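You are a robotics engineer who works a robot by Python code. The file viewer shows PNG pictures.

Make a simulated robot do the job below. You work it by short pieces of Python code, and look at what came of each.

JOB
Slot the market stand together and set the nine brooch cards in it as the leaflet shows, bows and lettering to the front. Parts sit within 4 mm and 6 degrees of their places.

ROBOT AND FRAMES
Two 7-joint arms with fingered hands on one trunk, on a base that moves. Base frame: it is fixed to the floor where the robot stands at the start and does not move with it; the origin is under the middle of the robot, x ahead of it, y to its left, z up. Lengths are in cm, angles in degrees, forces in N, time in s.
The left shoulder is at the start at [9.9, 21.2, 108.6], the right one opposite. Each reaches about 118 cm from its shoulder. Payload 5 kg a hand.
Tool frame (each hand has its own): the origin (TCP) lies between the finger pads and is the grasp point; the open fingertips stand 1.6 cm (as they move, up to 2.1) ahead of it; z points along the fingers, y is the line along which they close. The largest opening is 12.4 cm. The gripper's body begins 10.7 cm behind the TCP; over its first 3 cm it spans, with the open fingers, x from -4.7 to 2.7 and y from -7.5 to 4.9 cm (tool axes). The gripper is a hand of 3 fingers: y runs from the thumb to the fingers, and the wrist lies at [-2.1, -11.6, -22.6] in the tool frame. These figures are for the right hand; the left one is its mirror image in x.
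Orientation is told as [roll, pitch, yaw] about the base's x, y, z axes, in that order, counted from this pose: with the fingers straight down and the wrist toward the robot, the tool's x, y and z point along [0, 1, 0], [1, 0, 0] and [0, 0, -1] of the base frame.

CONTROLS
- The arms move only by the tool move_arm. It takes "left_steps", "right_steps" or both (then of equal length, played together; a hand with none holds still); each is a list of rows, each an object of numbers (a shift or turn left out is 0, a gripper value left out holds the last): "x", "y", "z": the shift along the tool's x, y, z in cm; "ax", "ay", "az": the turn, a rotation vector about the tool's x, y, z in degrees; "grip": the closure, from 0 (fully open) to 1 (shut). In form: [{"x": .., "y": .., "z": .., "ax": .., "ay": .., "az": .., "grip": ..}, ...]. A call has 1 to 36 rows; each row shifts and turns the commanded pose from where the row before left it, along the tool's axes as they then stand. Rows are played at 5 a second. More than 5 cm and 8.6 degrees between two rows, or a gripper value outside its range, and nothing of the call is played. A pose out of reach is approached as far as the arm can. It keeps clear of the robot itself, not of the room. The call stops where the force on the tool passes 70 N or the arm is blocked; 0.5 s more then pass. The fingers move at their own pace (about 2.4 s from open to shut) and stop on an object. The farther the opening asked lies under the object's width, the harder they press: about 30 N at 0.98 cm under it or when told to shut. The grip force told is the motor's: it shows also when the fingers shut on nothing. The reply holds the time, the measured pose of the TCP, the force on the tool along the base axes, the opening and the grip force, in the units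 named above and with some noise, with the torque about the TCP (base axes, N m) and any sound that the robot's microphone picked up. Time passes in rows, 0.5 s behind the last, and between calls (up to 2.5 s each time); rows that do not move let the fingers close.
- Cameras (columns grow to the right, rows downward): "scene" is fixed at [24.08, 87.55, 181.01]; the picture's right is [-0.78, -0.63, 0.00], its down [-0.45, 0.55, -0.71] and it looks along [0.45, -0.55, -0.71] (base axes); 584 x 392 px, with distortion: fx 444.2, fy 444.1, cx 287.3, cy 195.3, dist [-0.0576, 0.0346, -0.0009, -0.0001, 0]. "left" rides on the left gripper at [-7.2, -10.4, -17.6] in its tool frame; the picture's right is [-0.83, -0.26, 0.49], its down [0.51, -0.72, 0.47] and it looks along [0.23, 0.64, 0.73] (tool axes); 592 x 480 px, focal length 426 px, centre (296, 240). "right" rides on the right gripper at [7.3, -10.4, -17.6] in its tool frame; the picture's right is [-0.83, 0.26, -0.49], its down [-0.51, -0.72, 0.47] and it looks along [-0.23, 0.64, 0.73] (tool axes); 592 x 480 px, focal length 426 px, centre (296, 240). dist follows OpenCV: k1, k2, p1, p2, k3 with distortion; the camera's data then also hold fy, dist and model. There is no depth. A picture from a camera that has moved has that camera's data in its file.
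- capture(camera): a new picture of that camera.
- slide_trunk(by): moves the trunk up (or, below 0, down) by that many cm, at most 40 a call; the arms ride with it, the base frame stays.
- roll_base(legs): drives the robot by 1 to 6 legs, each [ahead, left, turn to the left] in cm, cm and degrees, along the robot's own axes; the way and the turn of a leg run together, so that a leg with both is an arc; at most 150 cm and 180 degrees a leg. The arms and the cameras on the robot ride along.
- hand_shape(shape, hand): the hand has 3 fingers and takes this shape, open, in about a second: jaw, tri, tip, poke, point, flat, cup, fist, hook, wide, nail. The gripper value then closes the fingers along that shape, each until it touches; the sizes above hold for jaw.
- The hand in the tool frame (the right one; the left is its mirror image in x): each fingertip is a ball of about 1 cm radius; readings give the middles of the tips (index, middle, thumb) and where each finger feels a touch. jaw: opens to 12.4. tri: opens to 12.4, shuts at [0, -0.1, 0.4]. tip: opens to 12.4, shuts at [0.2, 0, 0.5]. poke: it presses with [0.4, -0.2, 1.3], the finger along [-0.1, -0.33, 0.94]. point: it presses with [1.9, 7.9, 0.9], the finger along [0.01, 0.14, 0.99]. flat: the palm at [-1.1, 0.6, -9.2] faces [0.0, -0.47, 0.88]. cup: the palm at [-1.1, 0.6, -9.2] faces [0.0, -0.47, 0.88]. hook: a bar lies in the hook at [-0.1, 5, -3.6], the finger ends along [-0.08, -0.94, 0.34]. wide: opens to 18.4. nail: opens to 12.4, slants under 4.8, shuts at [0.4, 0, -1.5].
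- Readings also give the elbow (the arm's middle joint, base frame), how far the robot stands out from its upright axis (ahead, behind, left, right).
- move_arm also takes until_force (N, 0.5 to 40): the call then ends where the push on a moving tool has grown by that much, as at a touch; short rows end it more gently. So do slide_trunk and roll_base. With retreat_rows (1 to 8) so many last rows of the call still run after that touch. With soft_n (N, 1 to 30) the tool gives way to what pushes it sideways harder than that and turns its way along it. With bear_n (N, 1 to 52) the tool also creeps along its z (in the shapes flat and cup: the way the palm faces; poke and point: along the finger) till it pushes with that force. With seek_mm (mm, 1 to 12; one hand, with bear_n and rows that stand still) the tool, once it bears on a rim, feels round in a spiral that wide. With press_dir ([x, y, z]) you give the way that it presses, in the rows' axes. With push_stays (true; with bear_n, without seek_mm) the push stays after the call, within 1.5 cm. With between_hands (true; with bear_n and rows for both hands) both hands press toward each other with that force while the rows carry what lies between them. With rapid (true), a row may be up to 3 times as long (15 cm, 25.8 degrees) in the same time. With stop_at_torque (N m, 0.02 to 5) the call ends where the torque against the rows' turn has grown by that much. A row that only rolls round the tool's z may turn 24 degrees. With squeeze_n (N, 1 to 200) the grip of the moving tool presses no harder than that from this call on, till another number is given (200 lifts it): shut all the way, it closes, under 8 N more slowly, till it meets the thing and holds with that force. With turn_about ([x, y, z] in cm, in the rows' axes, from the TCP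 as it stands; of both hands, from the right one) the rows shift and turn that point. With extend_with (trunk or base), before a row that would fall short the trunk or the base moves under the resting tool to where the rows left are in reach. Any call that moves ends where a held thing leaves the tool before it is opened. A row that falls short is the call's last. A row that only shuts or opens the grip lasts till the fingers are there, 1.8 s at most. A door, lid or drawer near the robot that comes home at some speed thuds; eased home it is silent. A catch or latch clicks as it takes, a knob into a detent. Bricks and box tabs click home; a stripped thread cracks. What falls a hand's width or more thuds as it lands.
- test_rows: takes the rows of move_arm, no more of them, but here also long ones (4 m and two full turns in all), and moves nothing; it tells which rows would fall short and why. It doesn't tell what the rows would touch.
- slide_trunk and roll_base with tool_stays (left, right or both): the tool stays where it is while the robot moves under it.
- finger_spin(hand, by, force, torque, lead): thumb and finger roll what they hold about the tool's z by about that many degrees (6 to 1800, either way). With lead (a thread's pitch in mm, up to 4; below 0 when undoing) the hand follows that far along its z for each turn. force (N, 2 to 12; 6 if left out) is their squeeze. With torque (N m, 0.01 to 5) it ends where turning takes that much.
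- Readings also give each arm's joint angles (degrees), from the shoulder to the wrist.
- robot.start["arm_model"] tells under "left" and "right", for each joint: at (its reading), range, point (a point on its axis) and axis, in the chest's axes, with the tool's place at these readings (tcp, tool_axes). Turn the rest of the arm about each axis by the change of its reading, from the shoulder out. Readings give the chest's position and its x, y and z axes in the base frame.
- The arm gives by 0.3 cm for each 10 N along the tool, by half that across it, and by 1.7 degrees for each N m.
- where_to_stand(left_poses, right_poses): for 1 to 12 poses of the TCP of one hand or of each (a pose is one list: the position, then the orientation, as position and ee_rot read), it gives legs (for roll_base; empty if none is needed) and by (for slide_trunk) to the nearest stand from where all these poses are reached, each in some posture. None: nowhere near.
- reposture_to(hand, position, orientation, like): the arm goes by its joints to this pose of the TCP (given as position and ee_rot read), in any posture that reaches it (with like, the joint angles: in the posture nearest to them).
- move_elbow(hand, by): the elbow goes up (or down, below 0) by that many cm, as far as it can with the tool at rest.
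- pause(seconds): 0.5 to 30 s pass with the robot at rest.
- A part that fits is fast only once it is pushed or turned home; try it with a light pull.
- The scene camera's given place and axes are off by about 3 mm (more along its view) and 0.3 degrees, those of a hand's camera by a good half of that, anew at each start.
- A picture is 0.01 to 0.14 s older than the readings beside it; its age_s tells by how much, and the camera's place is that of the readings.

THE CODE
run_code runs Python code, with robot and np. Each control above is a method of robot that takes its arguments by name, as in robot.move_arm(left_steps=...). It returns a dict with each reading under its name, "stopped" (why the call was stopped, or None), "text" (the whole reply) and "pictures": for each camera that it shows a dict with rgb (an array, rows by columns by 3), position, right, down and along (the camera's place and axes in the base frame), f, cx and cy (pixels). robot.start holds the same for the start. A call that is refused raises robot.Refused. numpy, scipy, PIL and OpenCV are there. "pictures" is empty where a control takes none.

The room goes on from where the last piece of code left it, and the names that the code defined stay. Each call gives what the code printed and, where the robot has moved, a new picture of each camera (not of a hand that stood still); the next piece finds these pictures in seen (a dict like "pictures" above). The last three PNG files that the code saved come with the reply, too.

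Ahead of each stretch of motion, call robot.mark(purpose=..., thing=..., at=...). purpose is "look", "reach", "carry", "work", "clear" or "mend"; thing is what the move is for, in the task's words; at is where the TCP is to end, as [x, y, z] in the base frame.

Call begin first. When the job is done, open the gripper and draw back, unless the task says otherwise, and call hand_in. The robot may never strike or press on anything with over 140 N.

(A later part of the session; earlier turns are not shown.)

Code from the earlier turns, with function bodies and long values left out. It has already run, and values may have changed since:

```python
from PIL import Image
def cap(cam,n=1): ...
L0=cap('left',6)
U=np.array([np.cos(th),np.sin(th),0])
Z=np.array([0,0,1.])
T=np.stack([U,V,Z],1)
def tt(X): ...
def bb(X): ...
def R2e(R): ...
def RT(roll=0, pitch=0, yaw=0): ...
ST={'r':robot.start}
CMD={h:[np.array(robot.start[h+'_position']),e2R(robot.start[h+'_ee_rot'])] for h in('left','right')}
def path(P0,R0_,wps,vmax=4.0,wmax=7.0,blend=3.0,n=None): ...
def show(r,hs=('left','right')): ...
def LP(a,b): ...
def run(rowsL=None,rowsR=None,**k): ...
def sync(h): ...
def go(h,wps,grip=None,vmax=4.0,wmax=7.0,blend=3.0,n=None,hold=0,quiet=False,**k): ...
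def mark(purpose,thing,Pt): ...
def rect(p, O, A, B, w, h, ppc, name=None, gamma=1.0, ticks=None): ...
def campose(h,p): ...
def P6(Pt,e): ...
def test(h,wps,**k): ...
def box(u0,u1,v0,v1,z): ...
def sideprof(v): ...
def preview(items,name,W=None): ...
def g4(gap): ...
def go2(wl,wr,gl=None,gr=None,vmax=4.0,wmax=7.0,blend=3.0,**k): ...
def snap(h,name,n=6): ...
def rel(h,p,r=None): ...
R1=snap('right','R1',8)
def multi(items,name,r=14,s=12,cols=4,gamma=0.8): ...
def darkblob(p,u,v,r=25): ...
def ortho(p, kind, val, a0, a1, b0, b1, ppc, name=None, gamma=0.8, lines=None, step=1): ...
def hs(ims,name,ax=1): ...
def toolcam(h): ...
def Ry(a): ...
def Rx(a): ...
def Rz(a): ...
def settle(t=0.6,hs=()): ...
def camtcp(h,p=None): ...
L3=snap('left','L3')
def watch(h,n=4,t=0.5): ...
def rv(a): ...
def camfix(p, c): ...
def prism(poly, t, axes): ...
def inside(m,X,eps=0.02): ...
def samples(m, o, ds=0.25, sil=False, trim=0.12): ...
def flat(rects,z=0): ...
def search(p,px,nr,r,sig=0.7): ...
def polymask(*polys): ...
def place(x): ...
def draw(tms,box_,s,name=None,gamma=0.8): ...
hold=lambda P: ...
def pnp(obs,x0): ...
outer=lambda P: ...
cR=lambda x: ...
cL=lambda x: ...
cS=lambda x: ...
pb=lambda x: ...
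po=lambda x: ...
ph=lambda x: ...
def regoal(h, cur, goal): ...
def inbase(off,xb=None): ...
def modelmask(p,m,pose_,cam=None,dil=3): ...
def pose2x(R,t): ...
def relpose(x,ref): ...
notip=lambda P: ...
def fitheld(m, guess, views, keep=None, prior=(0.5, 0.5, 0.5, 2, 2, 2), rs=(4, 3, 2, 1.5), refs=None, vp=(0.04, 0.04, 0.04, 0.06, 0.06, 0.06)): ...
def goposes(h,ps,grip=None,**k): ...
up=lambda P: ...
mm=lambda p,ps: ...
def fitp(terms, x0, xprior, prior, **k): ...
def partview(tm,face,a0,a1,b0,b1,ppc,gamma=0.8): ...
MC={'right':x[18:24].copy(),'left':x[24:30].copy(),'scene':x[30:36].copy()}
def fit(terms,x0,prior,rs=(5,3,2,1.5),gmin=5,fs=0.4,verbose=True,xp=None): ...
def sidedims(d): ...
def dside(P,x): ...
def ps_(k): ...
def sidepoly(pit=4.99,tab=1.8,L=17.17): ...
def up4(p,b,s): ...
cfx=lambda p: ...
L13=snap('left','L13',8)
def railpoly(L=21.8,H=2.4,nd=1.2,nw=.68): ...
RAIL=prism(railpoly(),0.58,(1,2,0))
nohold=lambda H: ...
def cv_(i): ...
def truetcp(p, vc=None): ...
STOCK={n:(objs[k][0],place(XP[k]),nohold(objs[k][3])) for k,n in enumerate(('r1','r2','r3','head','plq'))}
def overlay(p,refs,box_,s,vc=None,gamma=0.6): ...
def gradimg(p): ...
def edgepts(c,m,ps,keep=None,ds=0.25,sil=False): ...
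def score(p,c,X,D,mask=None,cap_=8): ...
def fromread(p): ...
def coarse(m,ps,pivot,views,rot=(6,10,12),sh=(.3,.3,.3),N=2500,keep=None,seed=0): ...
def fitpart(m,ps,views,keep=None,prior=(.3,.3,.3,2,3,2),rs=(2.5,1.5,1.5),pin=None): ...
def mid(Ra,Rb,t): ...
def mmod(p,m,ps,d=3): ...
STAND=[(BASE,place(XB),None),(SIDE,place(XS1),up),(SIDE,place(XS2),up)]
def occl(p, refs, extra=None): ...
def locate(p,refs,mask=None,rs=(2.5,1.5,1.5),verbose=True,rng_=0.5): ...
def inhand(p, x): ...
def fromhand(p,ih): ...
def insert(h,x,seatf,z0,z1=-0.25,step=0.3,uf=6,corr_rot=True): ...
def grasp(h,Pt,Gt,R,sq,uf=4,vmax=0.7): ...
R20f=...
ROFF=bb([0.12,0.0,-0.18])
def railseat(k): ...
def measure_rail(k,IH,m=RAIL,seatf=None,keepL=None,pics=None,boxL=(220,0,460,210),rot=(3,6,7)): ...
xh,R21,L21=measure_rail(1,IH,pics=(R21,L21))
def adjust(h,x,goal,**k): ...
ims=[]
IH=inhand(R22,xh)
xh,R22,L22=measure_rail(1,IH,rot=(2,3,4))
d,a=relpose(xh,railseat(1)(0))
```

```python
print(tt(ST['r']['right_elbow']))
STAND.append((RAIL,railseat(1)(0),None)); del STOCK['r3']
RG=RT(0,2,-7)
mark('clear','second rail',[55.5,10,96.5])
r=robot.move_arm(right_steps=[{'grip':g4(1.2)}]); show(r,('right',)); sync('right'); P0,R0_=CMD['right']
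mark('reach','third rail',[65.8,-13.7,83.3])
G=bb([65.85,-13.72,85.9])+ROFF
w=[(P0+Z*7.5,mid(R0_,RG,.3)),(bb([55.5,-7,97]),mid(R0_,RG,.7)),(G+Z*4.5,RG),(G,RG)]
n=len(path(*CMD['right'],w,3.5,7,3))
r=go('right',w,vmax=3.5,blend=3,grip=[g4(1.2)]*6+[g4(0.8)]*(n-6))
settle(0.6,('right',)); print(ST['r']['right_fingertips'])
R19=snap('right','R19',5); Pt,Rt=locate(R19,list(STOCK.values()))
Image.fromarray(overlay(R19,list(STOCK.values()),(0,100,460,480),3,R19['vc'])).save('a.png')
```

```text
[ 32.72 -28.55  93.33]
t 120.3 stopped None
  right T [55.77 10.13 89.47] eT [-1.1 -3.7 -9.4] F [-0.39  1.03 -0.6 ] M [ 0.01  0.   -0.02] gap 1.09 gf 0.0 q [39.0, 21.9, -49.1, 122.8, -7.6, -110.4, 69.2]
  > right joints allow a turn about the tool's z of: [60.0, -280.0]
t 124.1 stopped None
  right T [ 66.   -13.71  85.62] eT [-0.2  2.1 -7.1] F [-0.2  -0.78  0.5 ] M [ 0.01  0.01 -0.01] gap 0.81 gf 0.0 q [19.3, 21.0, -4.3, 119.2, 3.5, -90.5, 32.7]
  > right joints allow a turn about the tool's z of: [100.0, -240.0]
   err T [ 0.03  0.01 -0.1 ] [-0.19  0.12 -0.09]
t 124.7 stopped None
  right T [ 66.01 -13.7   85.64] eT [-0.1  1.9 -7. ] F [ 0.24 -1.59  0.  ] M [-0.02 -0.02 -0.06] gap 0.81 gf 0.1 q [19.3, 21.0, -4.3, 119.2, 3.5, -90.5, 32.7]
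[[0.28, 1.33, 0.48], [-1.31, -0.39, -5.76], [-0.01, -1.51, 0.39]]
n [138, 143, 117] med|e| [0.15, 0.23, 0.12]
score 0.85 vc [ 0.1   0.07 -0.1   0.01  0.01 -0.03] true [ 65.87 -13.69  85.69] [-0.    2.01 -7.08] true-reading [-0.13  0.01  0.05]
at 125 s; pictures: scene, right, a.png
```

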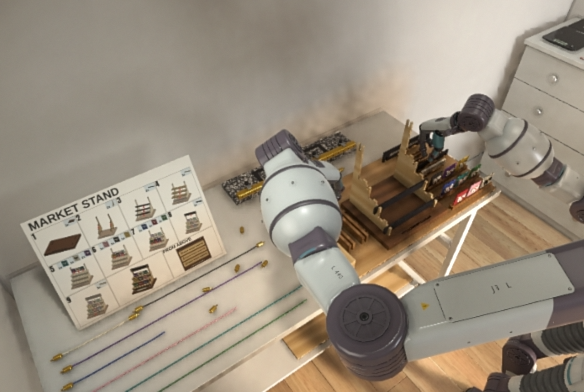

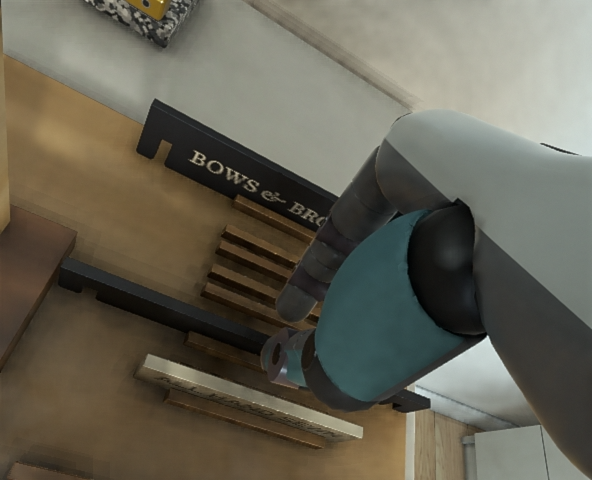

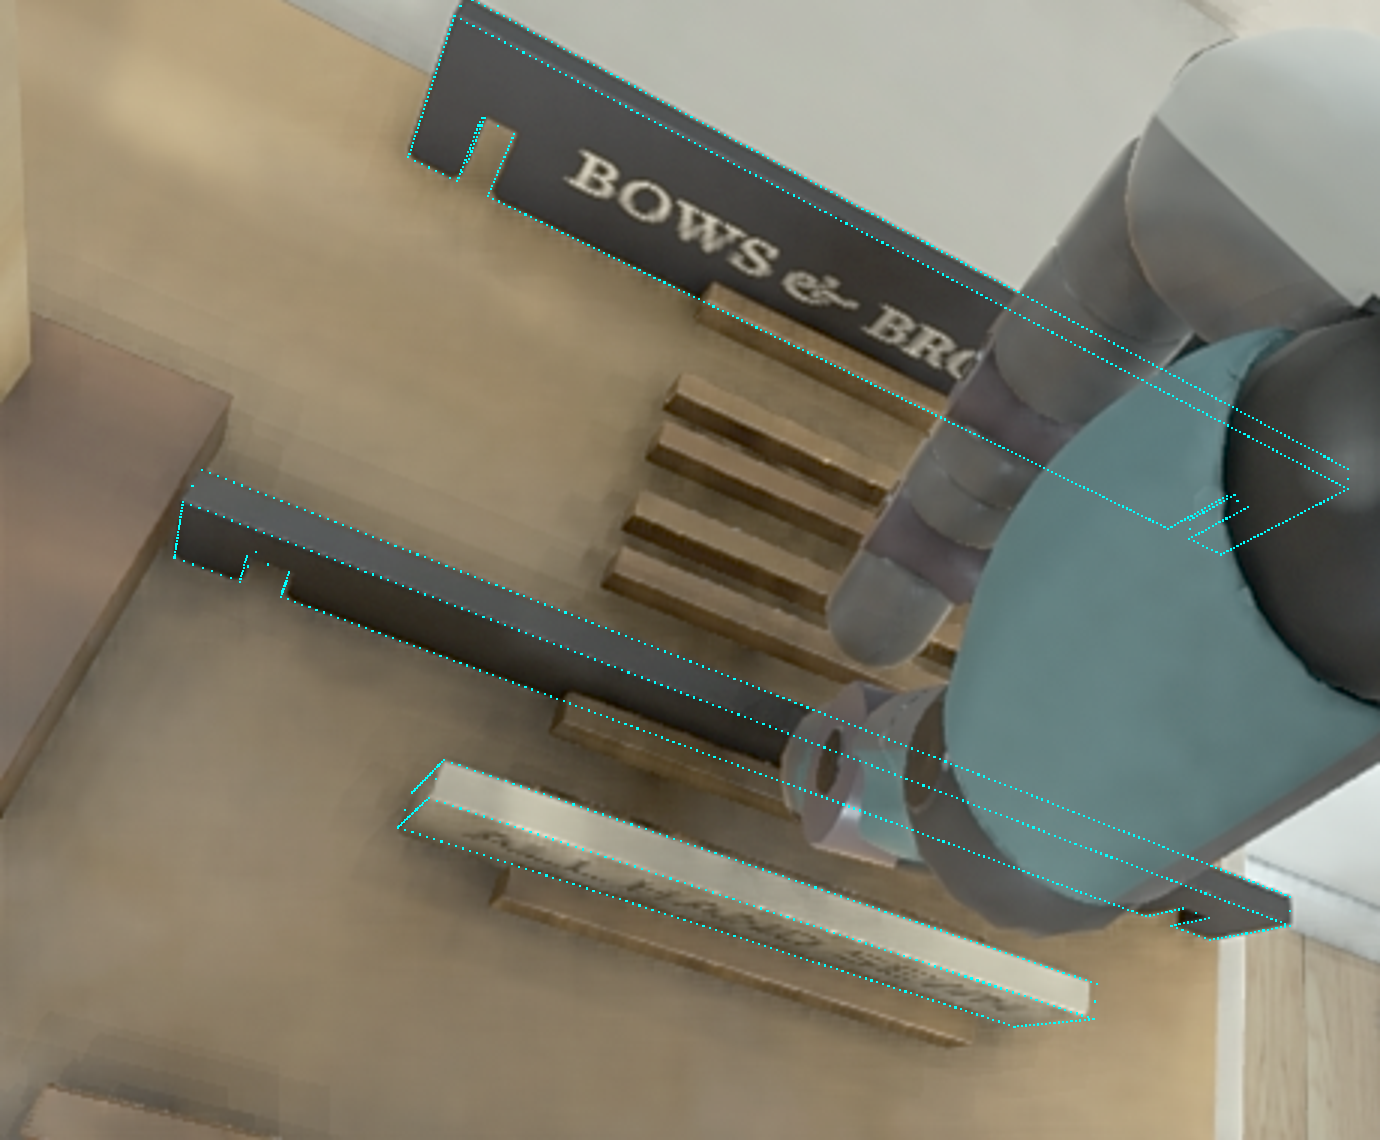

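```python
print(tt(ST['r']['right_elbow']))
ok=grasp('right',Pt,[65.87,-13.72,83.33],RG,12,uf=5)
def lift_rail(dz,m=RAIL,dt=0.2):
    global xh,IH,R20f
    sync('right'); P0,R0_=CMD['right']
    r=go('right',[(P0+Z*dz,R0_)],vmax=1.2,until_force=8)
    settle(0.5,('right',)); print(ST['r']['right_fingertips'])
    R20=snap('right','R20',5); R20f=fromread(R20); R20f['vc']=np.zeros(6); Ptcp=tt(R20['tcp'][0])
    ps=coarse(m,(np.eye(3),Ptcp+[0.1,0.1,dt]),Ptcp+[0,0,-.4],[dict(p=R20f)],rot=(3,12,8),sh=(.2,.3,.2),N=2000)
    xh,tms=fitpart(m,ps,[dict(p=R20f)],prior=(.1,.3,.1,2,3,2)); print('rel tcp',xh[:3]-Ptcp); IH=inhand(R20f,xh)
    draw(tms,(20,180,480,480),3,'a.png',gamma=0.6)
if ok:
    mark('carry','third rail',[60.7,10.05,93.5])
    lift_rail(4.0)
```

```text
[ 20.01 -33.87  89.6 ]
t 126.5 stopped None
  right T [ 65.96 -13.71  83.18] eT [-0.1  1.9 -7. ] F [-1.12 -0.83  1.2 ] M [-0.03  0.   -0.02] gap 0.92 gf 0.1 q [17.8, 20.6, -4.6, 117.4, 2.7, -87.4, 33.0]
  > right_touch: [[0.82, 1.84, 1.31], -, -]
  > right joints allow a turn about the tool's z of: [110.0, -240.0]
   err T [-0.05  0.03 -0.1 ] [-0.11 -0.09  0.  ]
t 127.8 stopped None
  right T [ 65.88 -13.59  83.07] eT [-0.1  1.9 -7. ] F [-1.65 -0.05  0.3 ] M [ 0.03  0.01 -0.02] gap 0.21 gf 12.0 q [17.8, 20.6, -4.6, 117.4, 2.7, -87.5, 33.0]
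  > right_touch: [[0.28, 0.36, 0.51], -, [0.1, -0.37, 0.27]]
[[0.35, 1.06, 0.49], [-1.3, -0.43, -6.41], [0.02, -1.15, 0.33]]
t 129.9 stopped None
  right T [ 65.88 -13.51  87.3 ] eT [-0.1  1.9 -7. ] F [-0.1  -0.75  0.4 ] M [0.04 0.02 0.02] gap 0.21 gf 12.1 q [20.3, 21.0, -4.0, 120.4, 3.8, -92.6, 32.3]
  > right_touch: [[0.12, 0.32, 0.46], -, [0.14, -0.22, 0.42]]
  > right joints allow a turn about the tool's z of: [100.0, -240.0]
   err T [-0.    0.08  0.23] [-0. -0. -0.]
t 130.4 stopped None
  right T [ 65.89 -13.51  87.28] eT [-0.1  1.9 -7. ] F [ 0.02  0.32 -0.8 ] M [-0.01  0.01  0.  ] gap 0.21 gf 11.5 q [20.3, 21.0, -4.0, 120.3, 3.9, -92.6, 32.3]
  > right_touch: [[0.18, 0.26, 0.45], -, [0.08, -0.24, 0.42]]
[[0.26, 0.96, 0.47], [-1.37, -0.32, -7.06], [0.01, -0.95, 0.26]]
coarse 0.83 [ 0.17  0.01 -0.09  0.47  8.4   2.06]
n [137] med|e| [0.2]
part [ 66.25 -13.44  87.33   0.22   7.78   2.17] sd [0.04 0.03 0.07 0.44 0.44 0.23]
rel tcp [0.36 0.07 0.05]
at 130 s; pictures: scene, right, a.png
```

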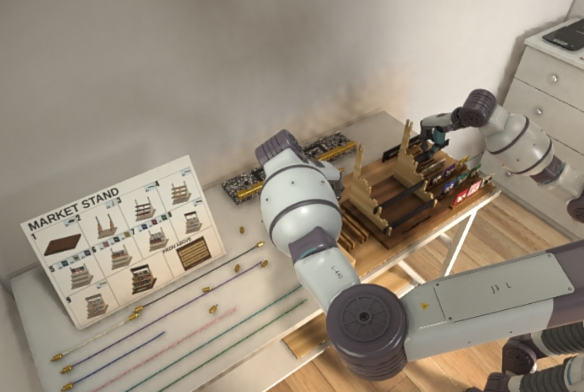

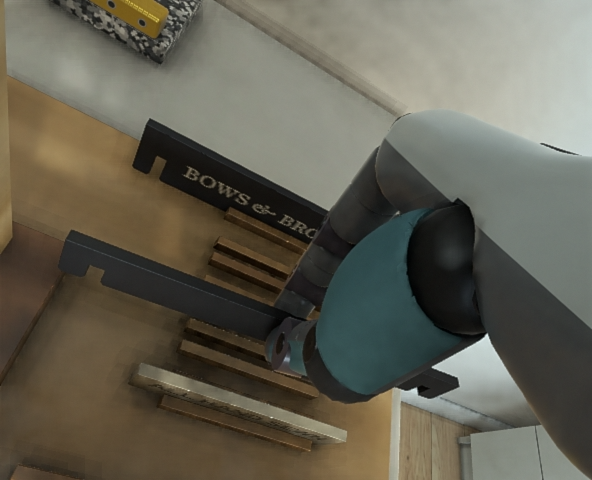

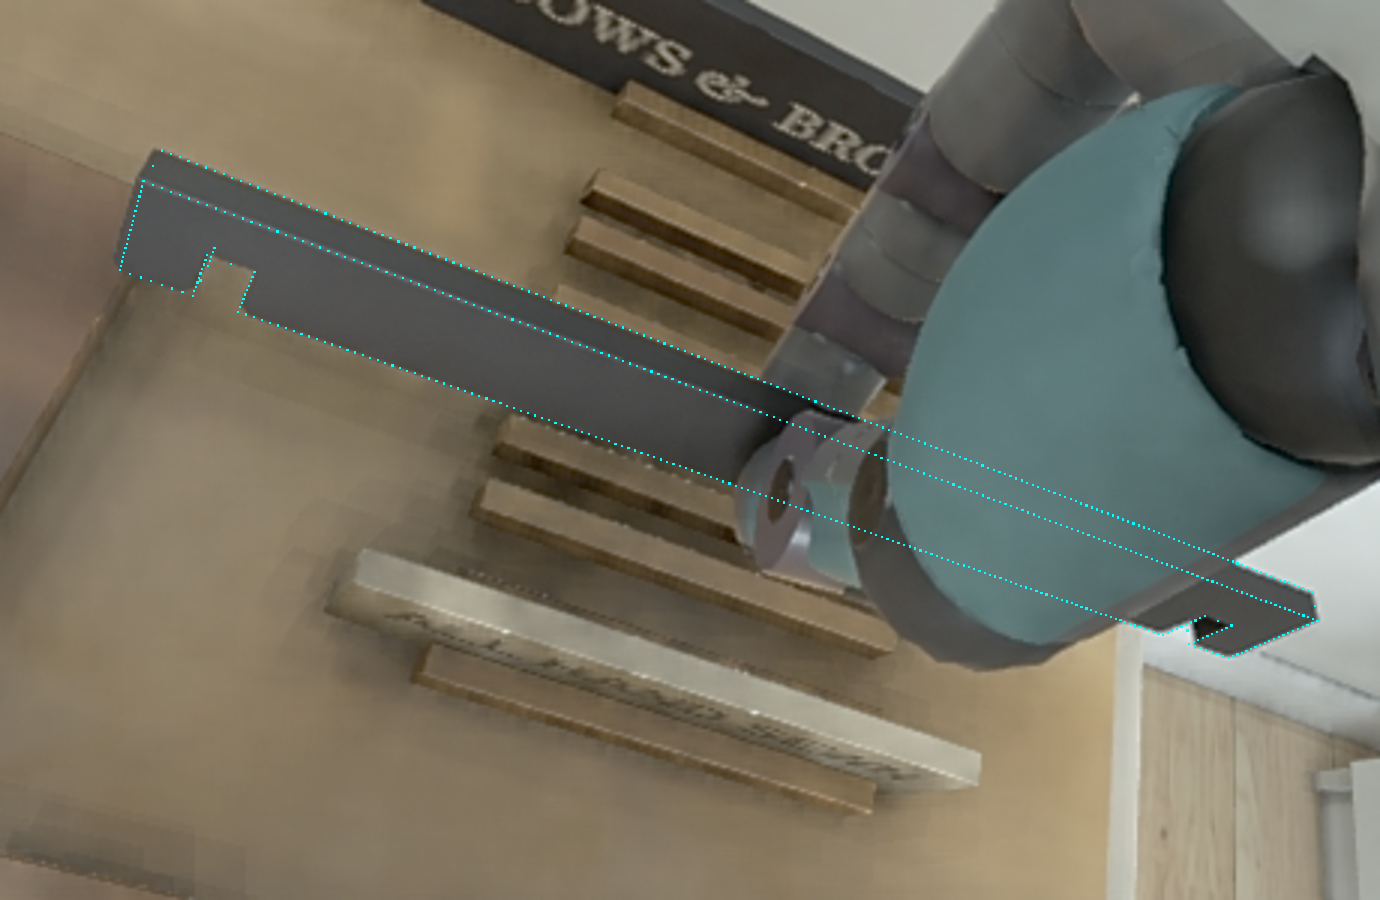

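```python
sync('right'); P0,R0_=CMD['right']
P1,R1_=regoal('right',place(xh),railseat(2)(3.0)); P1=P1+ROFF; print(tt(P1),R2e(T.T@R1_))
w=[(bb([64,-14.5,96]),mid(R0_,R1_,.5)),(bb([57.8,-13,99]),R1_),(bb([57.8,7,99]),R1_),(P1+Z*1.8,R1_),(P1,R1_)]
test('right',w,vmax=3.0,blend=2.5)
r=go('right',w,vmax=3.0,blend=2.5); print(tt(r['right_elbow']))
settle(0.7,('right',)); print(ST['r']['right_fingertips'])
xh,R23,L23=measure_rail(2,IH,boxL=(200,0,440,210))
```

```text
[60.49 10.01 96.43] [ 0.67 -5.92 -9.22]
16 every row is in reach
t 134.1 stopped None
  right T [60.58  9.85 96.49] eT [ 0.8 -5.8 -8.8] F [-0.5  -0.45 -0.1 ] M [ 0.03 -0.01  0.  ] gap 0.2 gf 11.3 q [33.0, 6.7, -29.8, 123.2, -20.1, -107.4, 44.5]
  > right_touch: [[0.18, 0.3, 0.41], -, [0.13, -0.22, 0.4]]
  > right joints allow a turn about the tool's z of: [50.0, -280.0]
   err T [ 0.09 -0.16  0.06] [0.14 0.1  0.43]
[ 26.88 -18.53  89.33]
t 134.8 stopped None
  right T [60.64 10.02 96.37] eT [ 0.8 -5.7 -8.8] F [ 0.7  -0.64 -0.6 ] M [0.04 0.01 0.  ] gap 0.2 gf 12.5 q [33.0, 6.7, -29.8, 123.2, -20.1, -107.3, 44.5]
  > right_touch: [[0.2, 0.34, 0.41], -, [0.12, -0.33, 0.36]]
[[0.34, 0.93, 0.45], [-1.3, -0.33, -7.09], [-0.01, -1.06, 0.28]]
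n [6, 56, 257, 0, 140] med|e| [0.37, 0.43, 0.34, None, 0.35]
score 0.61 vc [ 0.23  0.1  -0.16 -0.13 -0.08  0.19] true [60.45  9.8  96.51] [ 1.14 -5.6  -9.14] true-reading [-0.19 -0.22  0.14]
coarse 0.82 [-0.05  0.03  0.02  0.39 -2.03 -0.16]
n [154, 95] med|e| [0.12, 0.27]
part [60.69  9.95 96.71  0.88 -1.35 -0.1 ] sd [0.01 0.01 0.02 0.13 0.23 0.07]
rel (array([-0.04, -0.13,  3.  ]), array([ 0.99, -1.27, -0.07]))
at 135 s; pictures: scene, right, a.png
```

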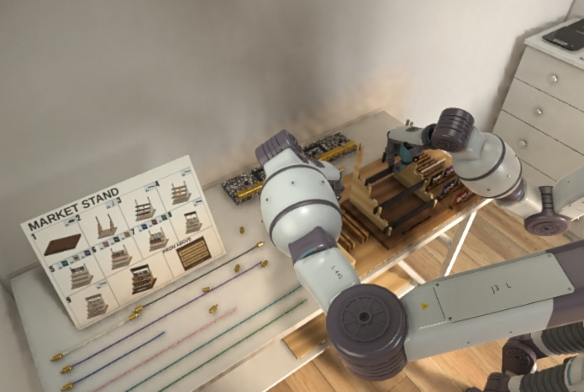

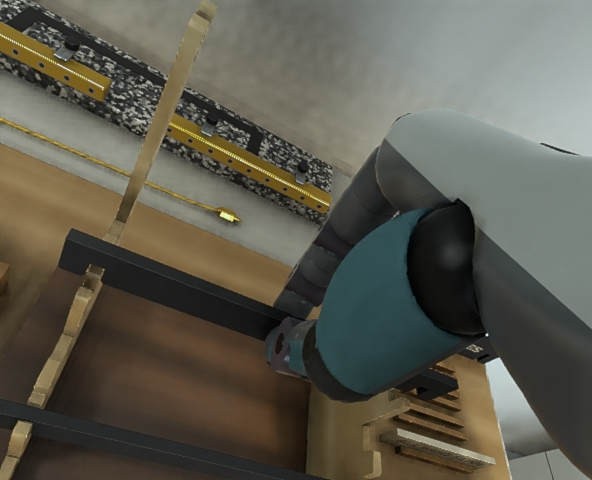

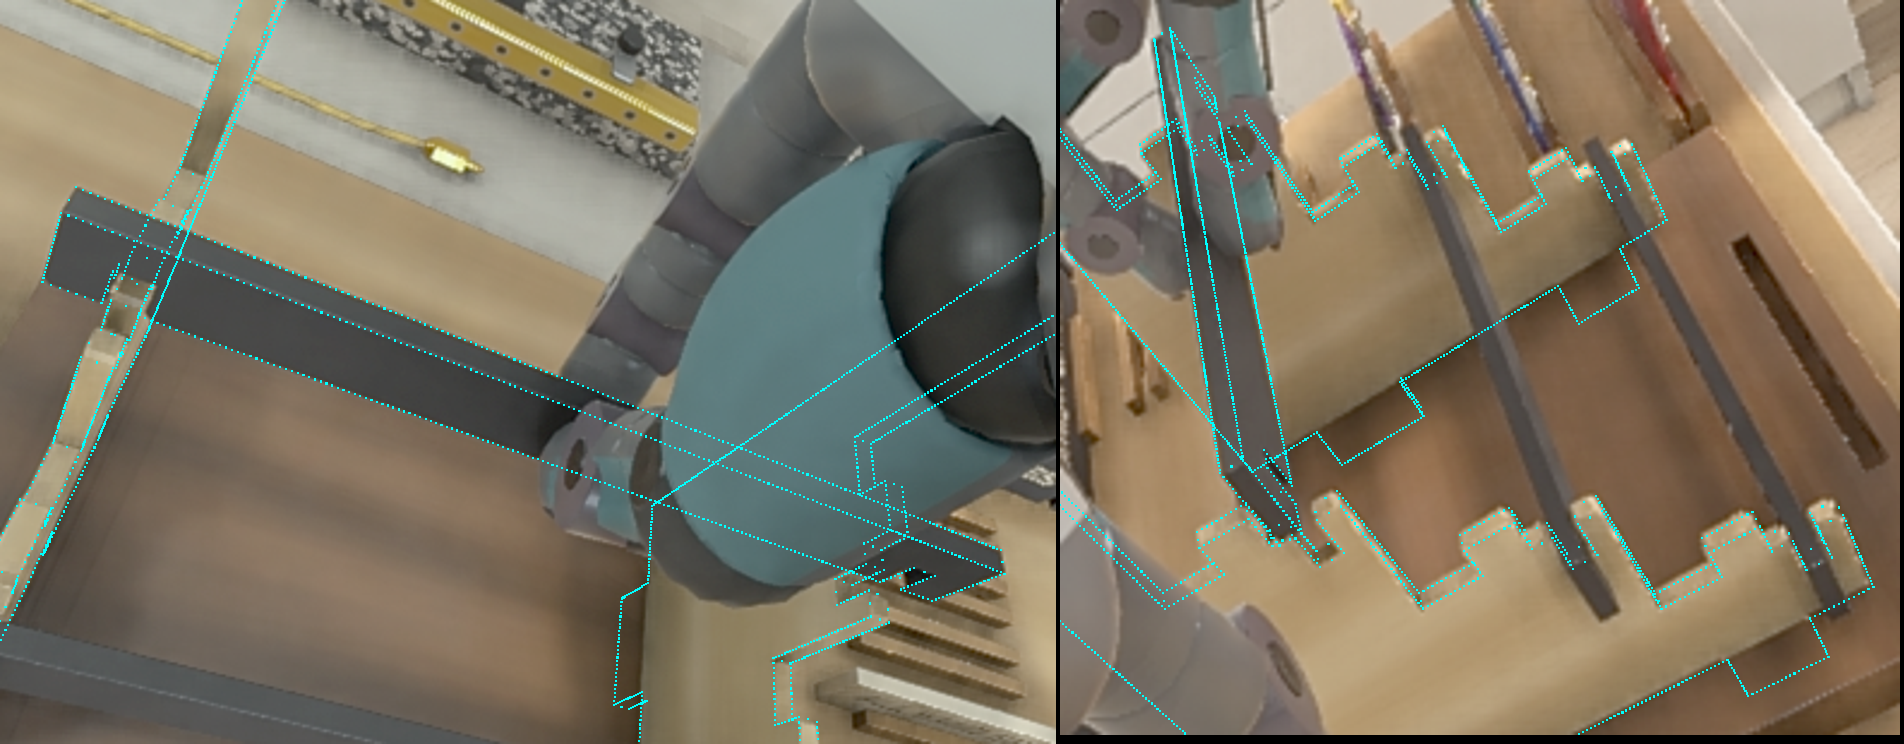

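```python
insert('right',xh,railseat(2),2.7)
R18=snap('right','R18',6); L18=snap('left','L18',6)
hs([up4(R18,(40,190,460,450),2.5),up4(L18,(220,0,420,210),4)],'b.png')
```

```text
t 137.4 stopped None
  right T [60.71  9.85 93.42] eT [-0.1 -4.6 -8.9] F [ 0.18 -0.26  4.1 ] M [ 0.03 -0.01  0.02] gap 0.18 gf 12.1 q [31.3, 6.9, -29.9, 120.9, -20.2, -105.0, 45.2]
  > right_touch: [[0.28, 0.27, 0.39], -, [0.21, -0.28, 0.44]]
  > right joints allow a turn about the tool's z of: [60.0, -270.0]
t 137.9 stopped None
  right T [60.71  9.85 93.42] eT [-0.1 -4.6 -8.9] F [-0.06 -1.26  4.  ] M [ 0.04 -0.03 -0.01] gap 0.19 gf 11.8 q [31.3, 6.9, -29.9, 120.9, -20.2, -105.0, 45.2]
  > right_touch: [[0.3, 0.3, 0.39], -, [0.17, -0.31, 0.35]]
TCP - seated [ 0.03 -0.28  0.05]
at 138 s; pictures: scene, right, b.png
```

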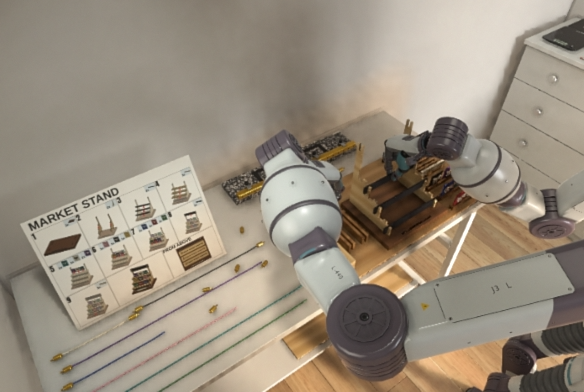

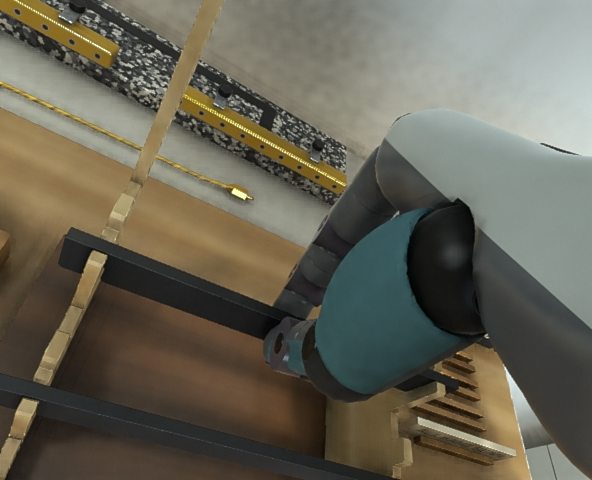

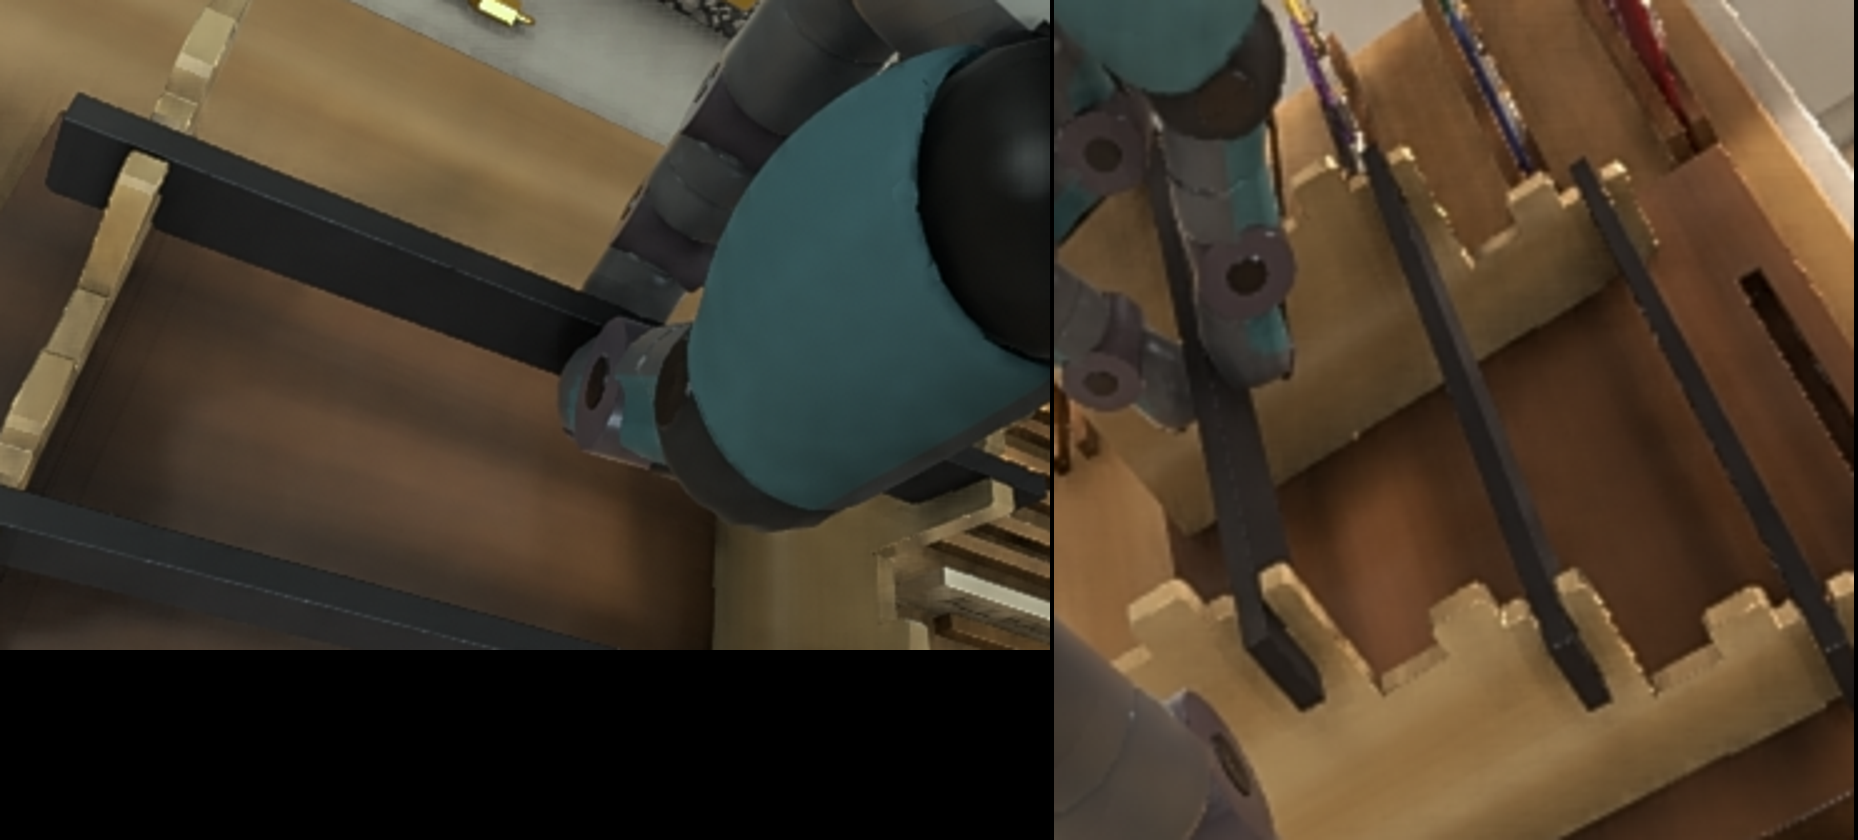

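```python
STAND.append((RAIL,railseat(2)(0),None)); del STOCK['r1']
mark('clear','third rail',[60,-14,101])
r=robot.move_arm(right_steps=[{'grip':g4(1.3)}]); show(r,('right',)); sync('right'); P0,R0_=CMD['right']
w=[(P0+Z*5-U*0.5,R0_),(bb([56,5,101.5]),RT(0,0,5)),(bb([55,-8,102]),RT(0,0,35)),(bb([59,-14,101]),RT(0,0,60))]
test('right',w,vmax=3.0)
r=go('right',w,vmax=3.0); print(tt(r['right_elbow']))
settle(0.7,('right',))
R24=snap('right','R24',8); L24=snap('left','L24',8); L24['hm']=L13['hm']; L24['vc']=L13['vc']
cL=camfix(L24,MC['left']+L24['vc'])
hs([ortho(cL,'z',84.8,30,41,46,72,42),ortho(cfx(L3),'z',84.8,30,41,46,72,42),ortho(cfx(L0),'z',84.8,30,41,46,72,42)],'a.png')
hs([ortho(cfx(L3),'v',38.85,46,72,80,86,65),ortho(cL,'v',38.85,46,72,80,86,65),ortho(cfx(R1),'v',34.5,46,72,80,86,65)],'b.png',0)
```

```text
t 139.8 stopped None
  right T [60.71  9.85 93.42] eT [-0.2 -4.6 -8.8] F [ 0.01 -0.41 -1.4 ] M [-0.   -0.02  0.03] gap 1.33 gf 0.0 q [31.3, 6.9, -29.9, 120.9, -20.2, -105.1, 45.1]
  > right joints allow a turn about the tool's z of: [60.0, -270.0]
14 every row is in reach
t 143.1 stopped None
  right T [ 58.68 -13.91 100.93] eT [-0.1  0.1 59.9] F [ 0.63 -0.76  0.8 ] M [ 0.02 -0.01 -0.02] gap 1.34 gf 0.0 q [23.8, 35.0, 6.7, 127.6, 60.3, -96.5, -17.2]
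  > right joints allow a turn about the tool's z of: [70.0, -190.0]
   err T [-0.32  0.09 -0.07] [-0.14 -0.04 -0.1 ]
[ 25.23 -43.92  96.12]
t 143.8 stopped None
  right T [ 58.64 -13.9  100.98] eT [-0.1  0.1 59.9] F [0.72 0.41 0.2 ] M [-0.01 -0.01 -0.02] gap 1.34 gf 0.1 q [23.8, 35.0, 6.7, 127.7, 60.2, -96.6, -17.1]
at 144 s; pictures: scene, right, a.png, b.png
```

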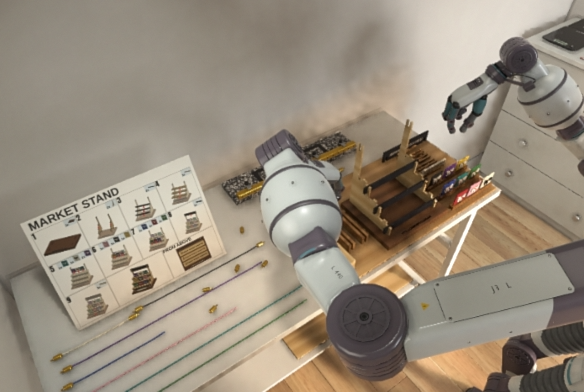

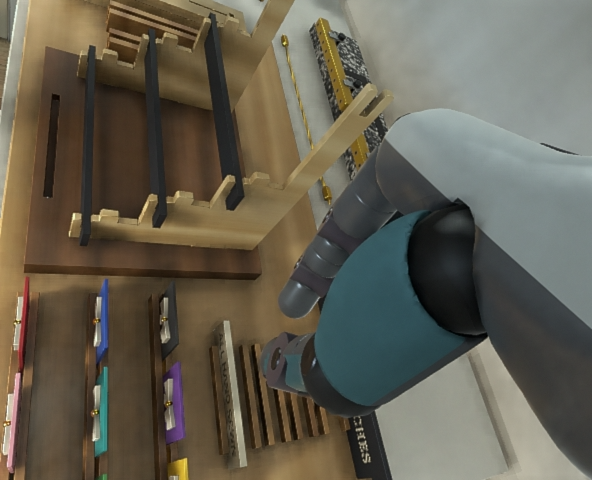

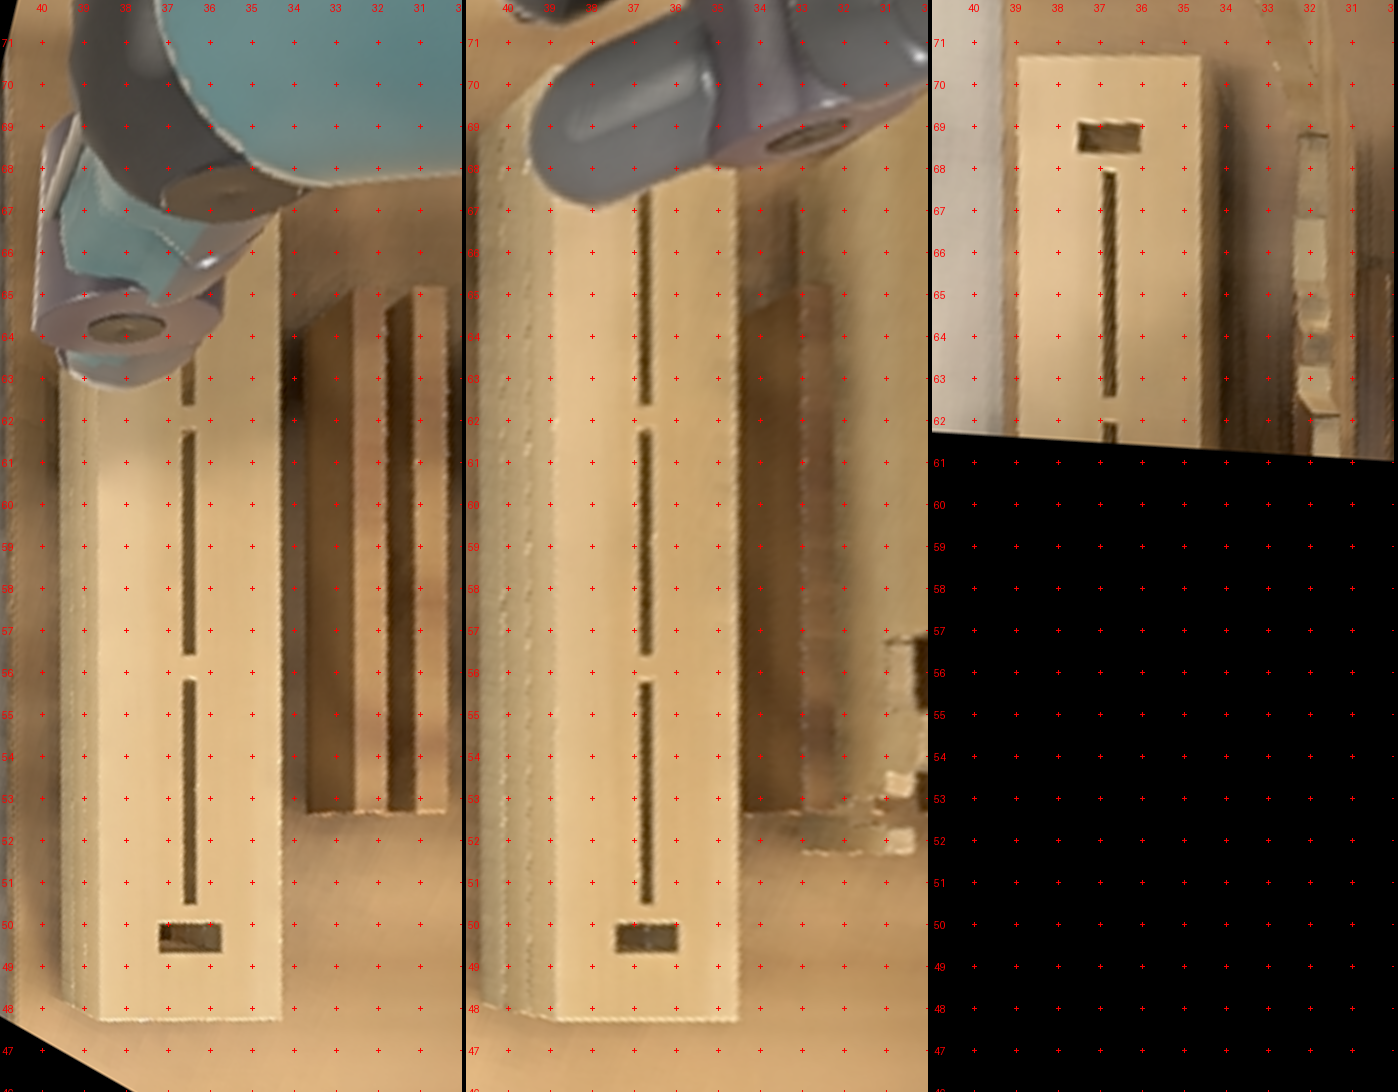

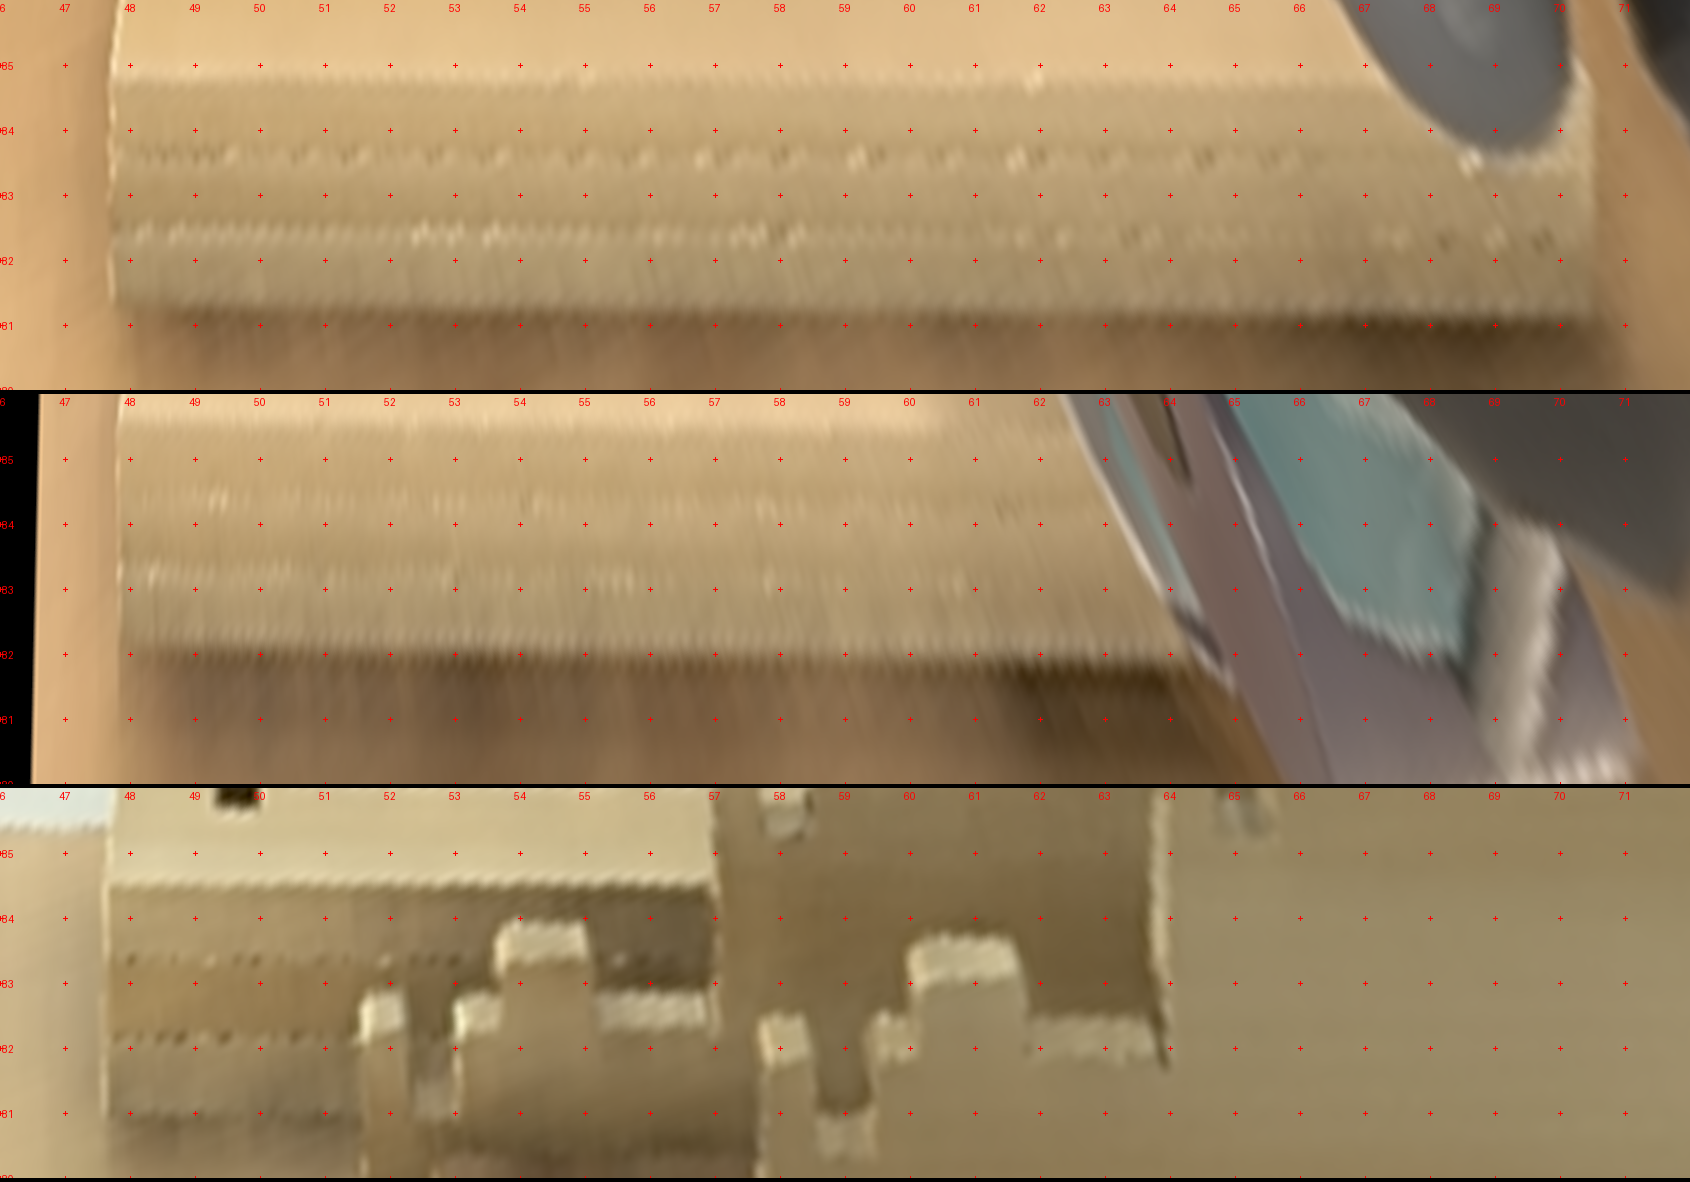

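```python
SHELF=prism([(-2.2,0),(2.2,0),(2.2,1.2),(-2.2,1.2)],23.0,(0,2,1))
ex=flat([(-.75,.75,-9.85,-9.15),(-.75,.75,9.15,9.85)]+[(-.15,.15,c-2.68,c+2.68) for c in(-5.95,0,5.95)],1.2)
SHELF['E']+=[(a,b,Z,Z) for a,b,_,_ in ex['E']]
topo=lambda P:P[:,2]>1.1
Rm90=rv([0,0,-90])
ps=coarse(SHELF,(Rm90,np.array([59.2,36.6,83.4])),np.array([59.2,36.6,84]),[dict(p=L24)],rot=(.1,.1,1),sh=(.3,.3,.1),N=600,keep=topo)
xs,tms=fitpart(SHELF,ps,[dict(p=L24)],keep=topo,prior=(.3,.3,.1,.1,.1,1))
locate(R24,STAND)
sync('left'); RSL=RT(0,0,-90)
mark('reach','top shelf of the stack',[59.1,36.6,84.6])
r=go('left',[(bb([59.05,36.55,90]),RSL),(bb([59.05,36.55,87.2]),RSL)],grip=g4(5.4),vmax=3)
settle(0.6,('left',)); print(ST['r']['left_fingertips'])
L25=snap('left','L25',6); L25['hm']=L13['hm']
def shelf_rel(p,guess,rot=(.1,.1,1.5),sh=(.5,.5,.3),prior=(.3,.3,.2,.1,.1,1),keep=topo,name='a.png',box_=(0,150,592,480)):
    q=fromread(p); q['vc']=np.zeros(6)
    ps=coarse(SHELF,guess,guess[1]+[0,0,.6],[dict(p=q)],rot=rot,sh=sh,N=1500,keep=keep)
    xs,tms=fitpart(SHELF,ps,[dict(p=q)],keep=keep,prior=prior); print('rel TCP',xs[:3]-tt(p['tcp'][0])); draw(tms,box_,2.6,name); return xs,q
xs,q=shelf_rel(L25,place(xs))
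```

```text
coarse 0.96 [-0.04 -0.16  0.06  0.11 -0.11  0.11]
n [233] med|e| [0.08]
part [ 59.15  36.42  83.36   0.18  -0.01 -89.77] sd [0.01 0.02 0.06 0.1  0.1  0.07]
n [318, 439, 267, 236, 229, 215] med|e| [0.47, 0.29, 0.41, 0.42, 0.26, 0.4]
score 0.73 vc [-0.11  0.06  0.04 -0.09  0.14  0.08] true [ 58.61 -13.95 100.99] [-0.21  0.04 59.79] true-reading [-0.03 -0.04  0.01]
t 145.5 stopped None
  left T [59.15 36.65 86.85] eT [ -0.2   0.2 -89.5] F [ 0.27 -0.24 -0.6 ] M [-0.01 -0.    0.04] gap 5.34 gf 0.0 q [73.2, 45.6, -70.8, 84.2, 104.7, -72.3, -76.9]
  > left joints allow a turn about the tool's z of: [120.0, -220.0]
   err T [ 0.1   0.1  -0.35] [0.2 0.2 0.5]
t 146.1 stopped None
  left T [59.15 36.65 86.84] eT [ -0.2   0.2 -89.5] F [ 0.25 -0.14  0.  ] M [ 0.04 -0.03 -0.02] gap 5.34 gf 0.0 q [73.2, 45.6, -70.8, 84.2, 104.7, -72.3, -77.0]
[[-0.78, 3.62, 0.46], [1.67, 3.71, 0.51], [0.04, -3.78, 0.29]]
coarse 0.87 [ 0.17 -0.1  -0.25 -0.06  0.05 -0.09]
n [204] med|e| [0.13]
part [ 59.35  36.29  83.09   0.05  -0.01 -89.95] sd [0.01 0.01 0.02 0.09 0.1  0.07]
rel TCP [ 0.19 -0.35 -3.75]
at 146 s; pictures: scene, left, a.png
```

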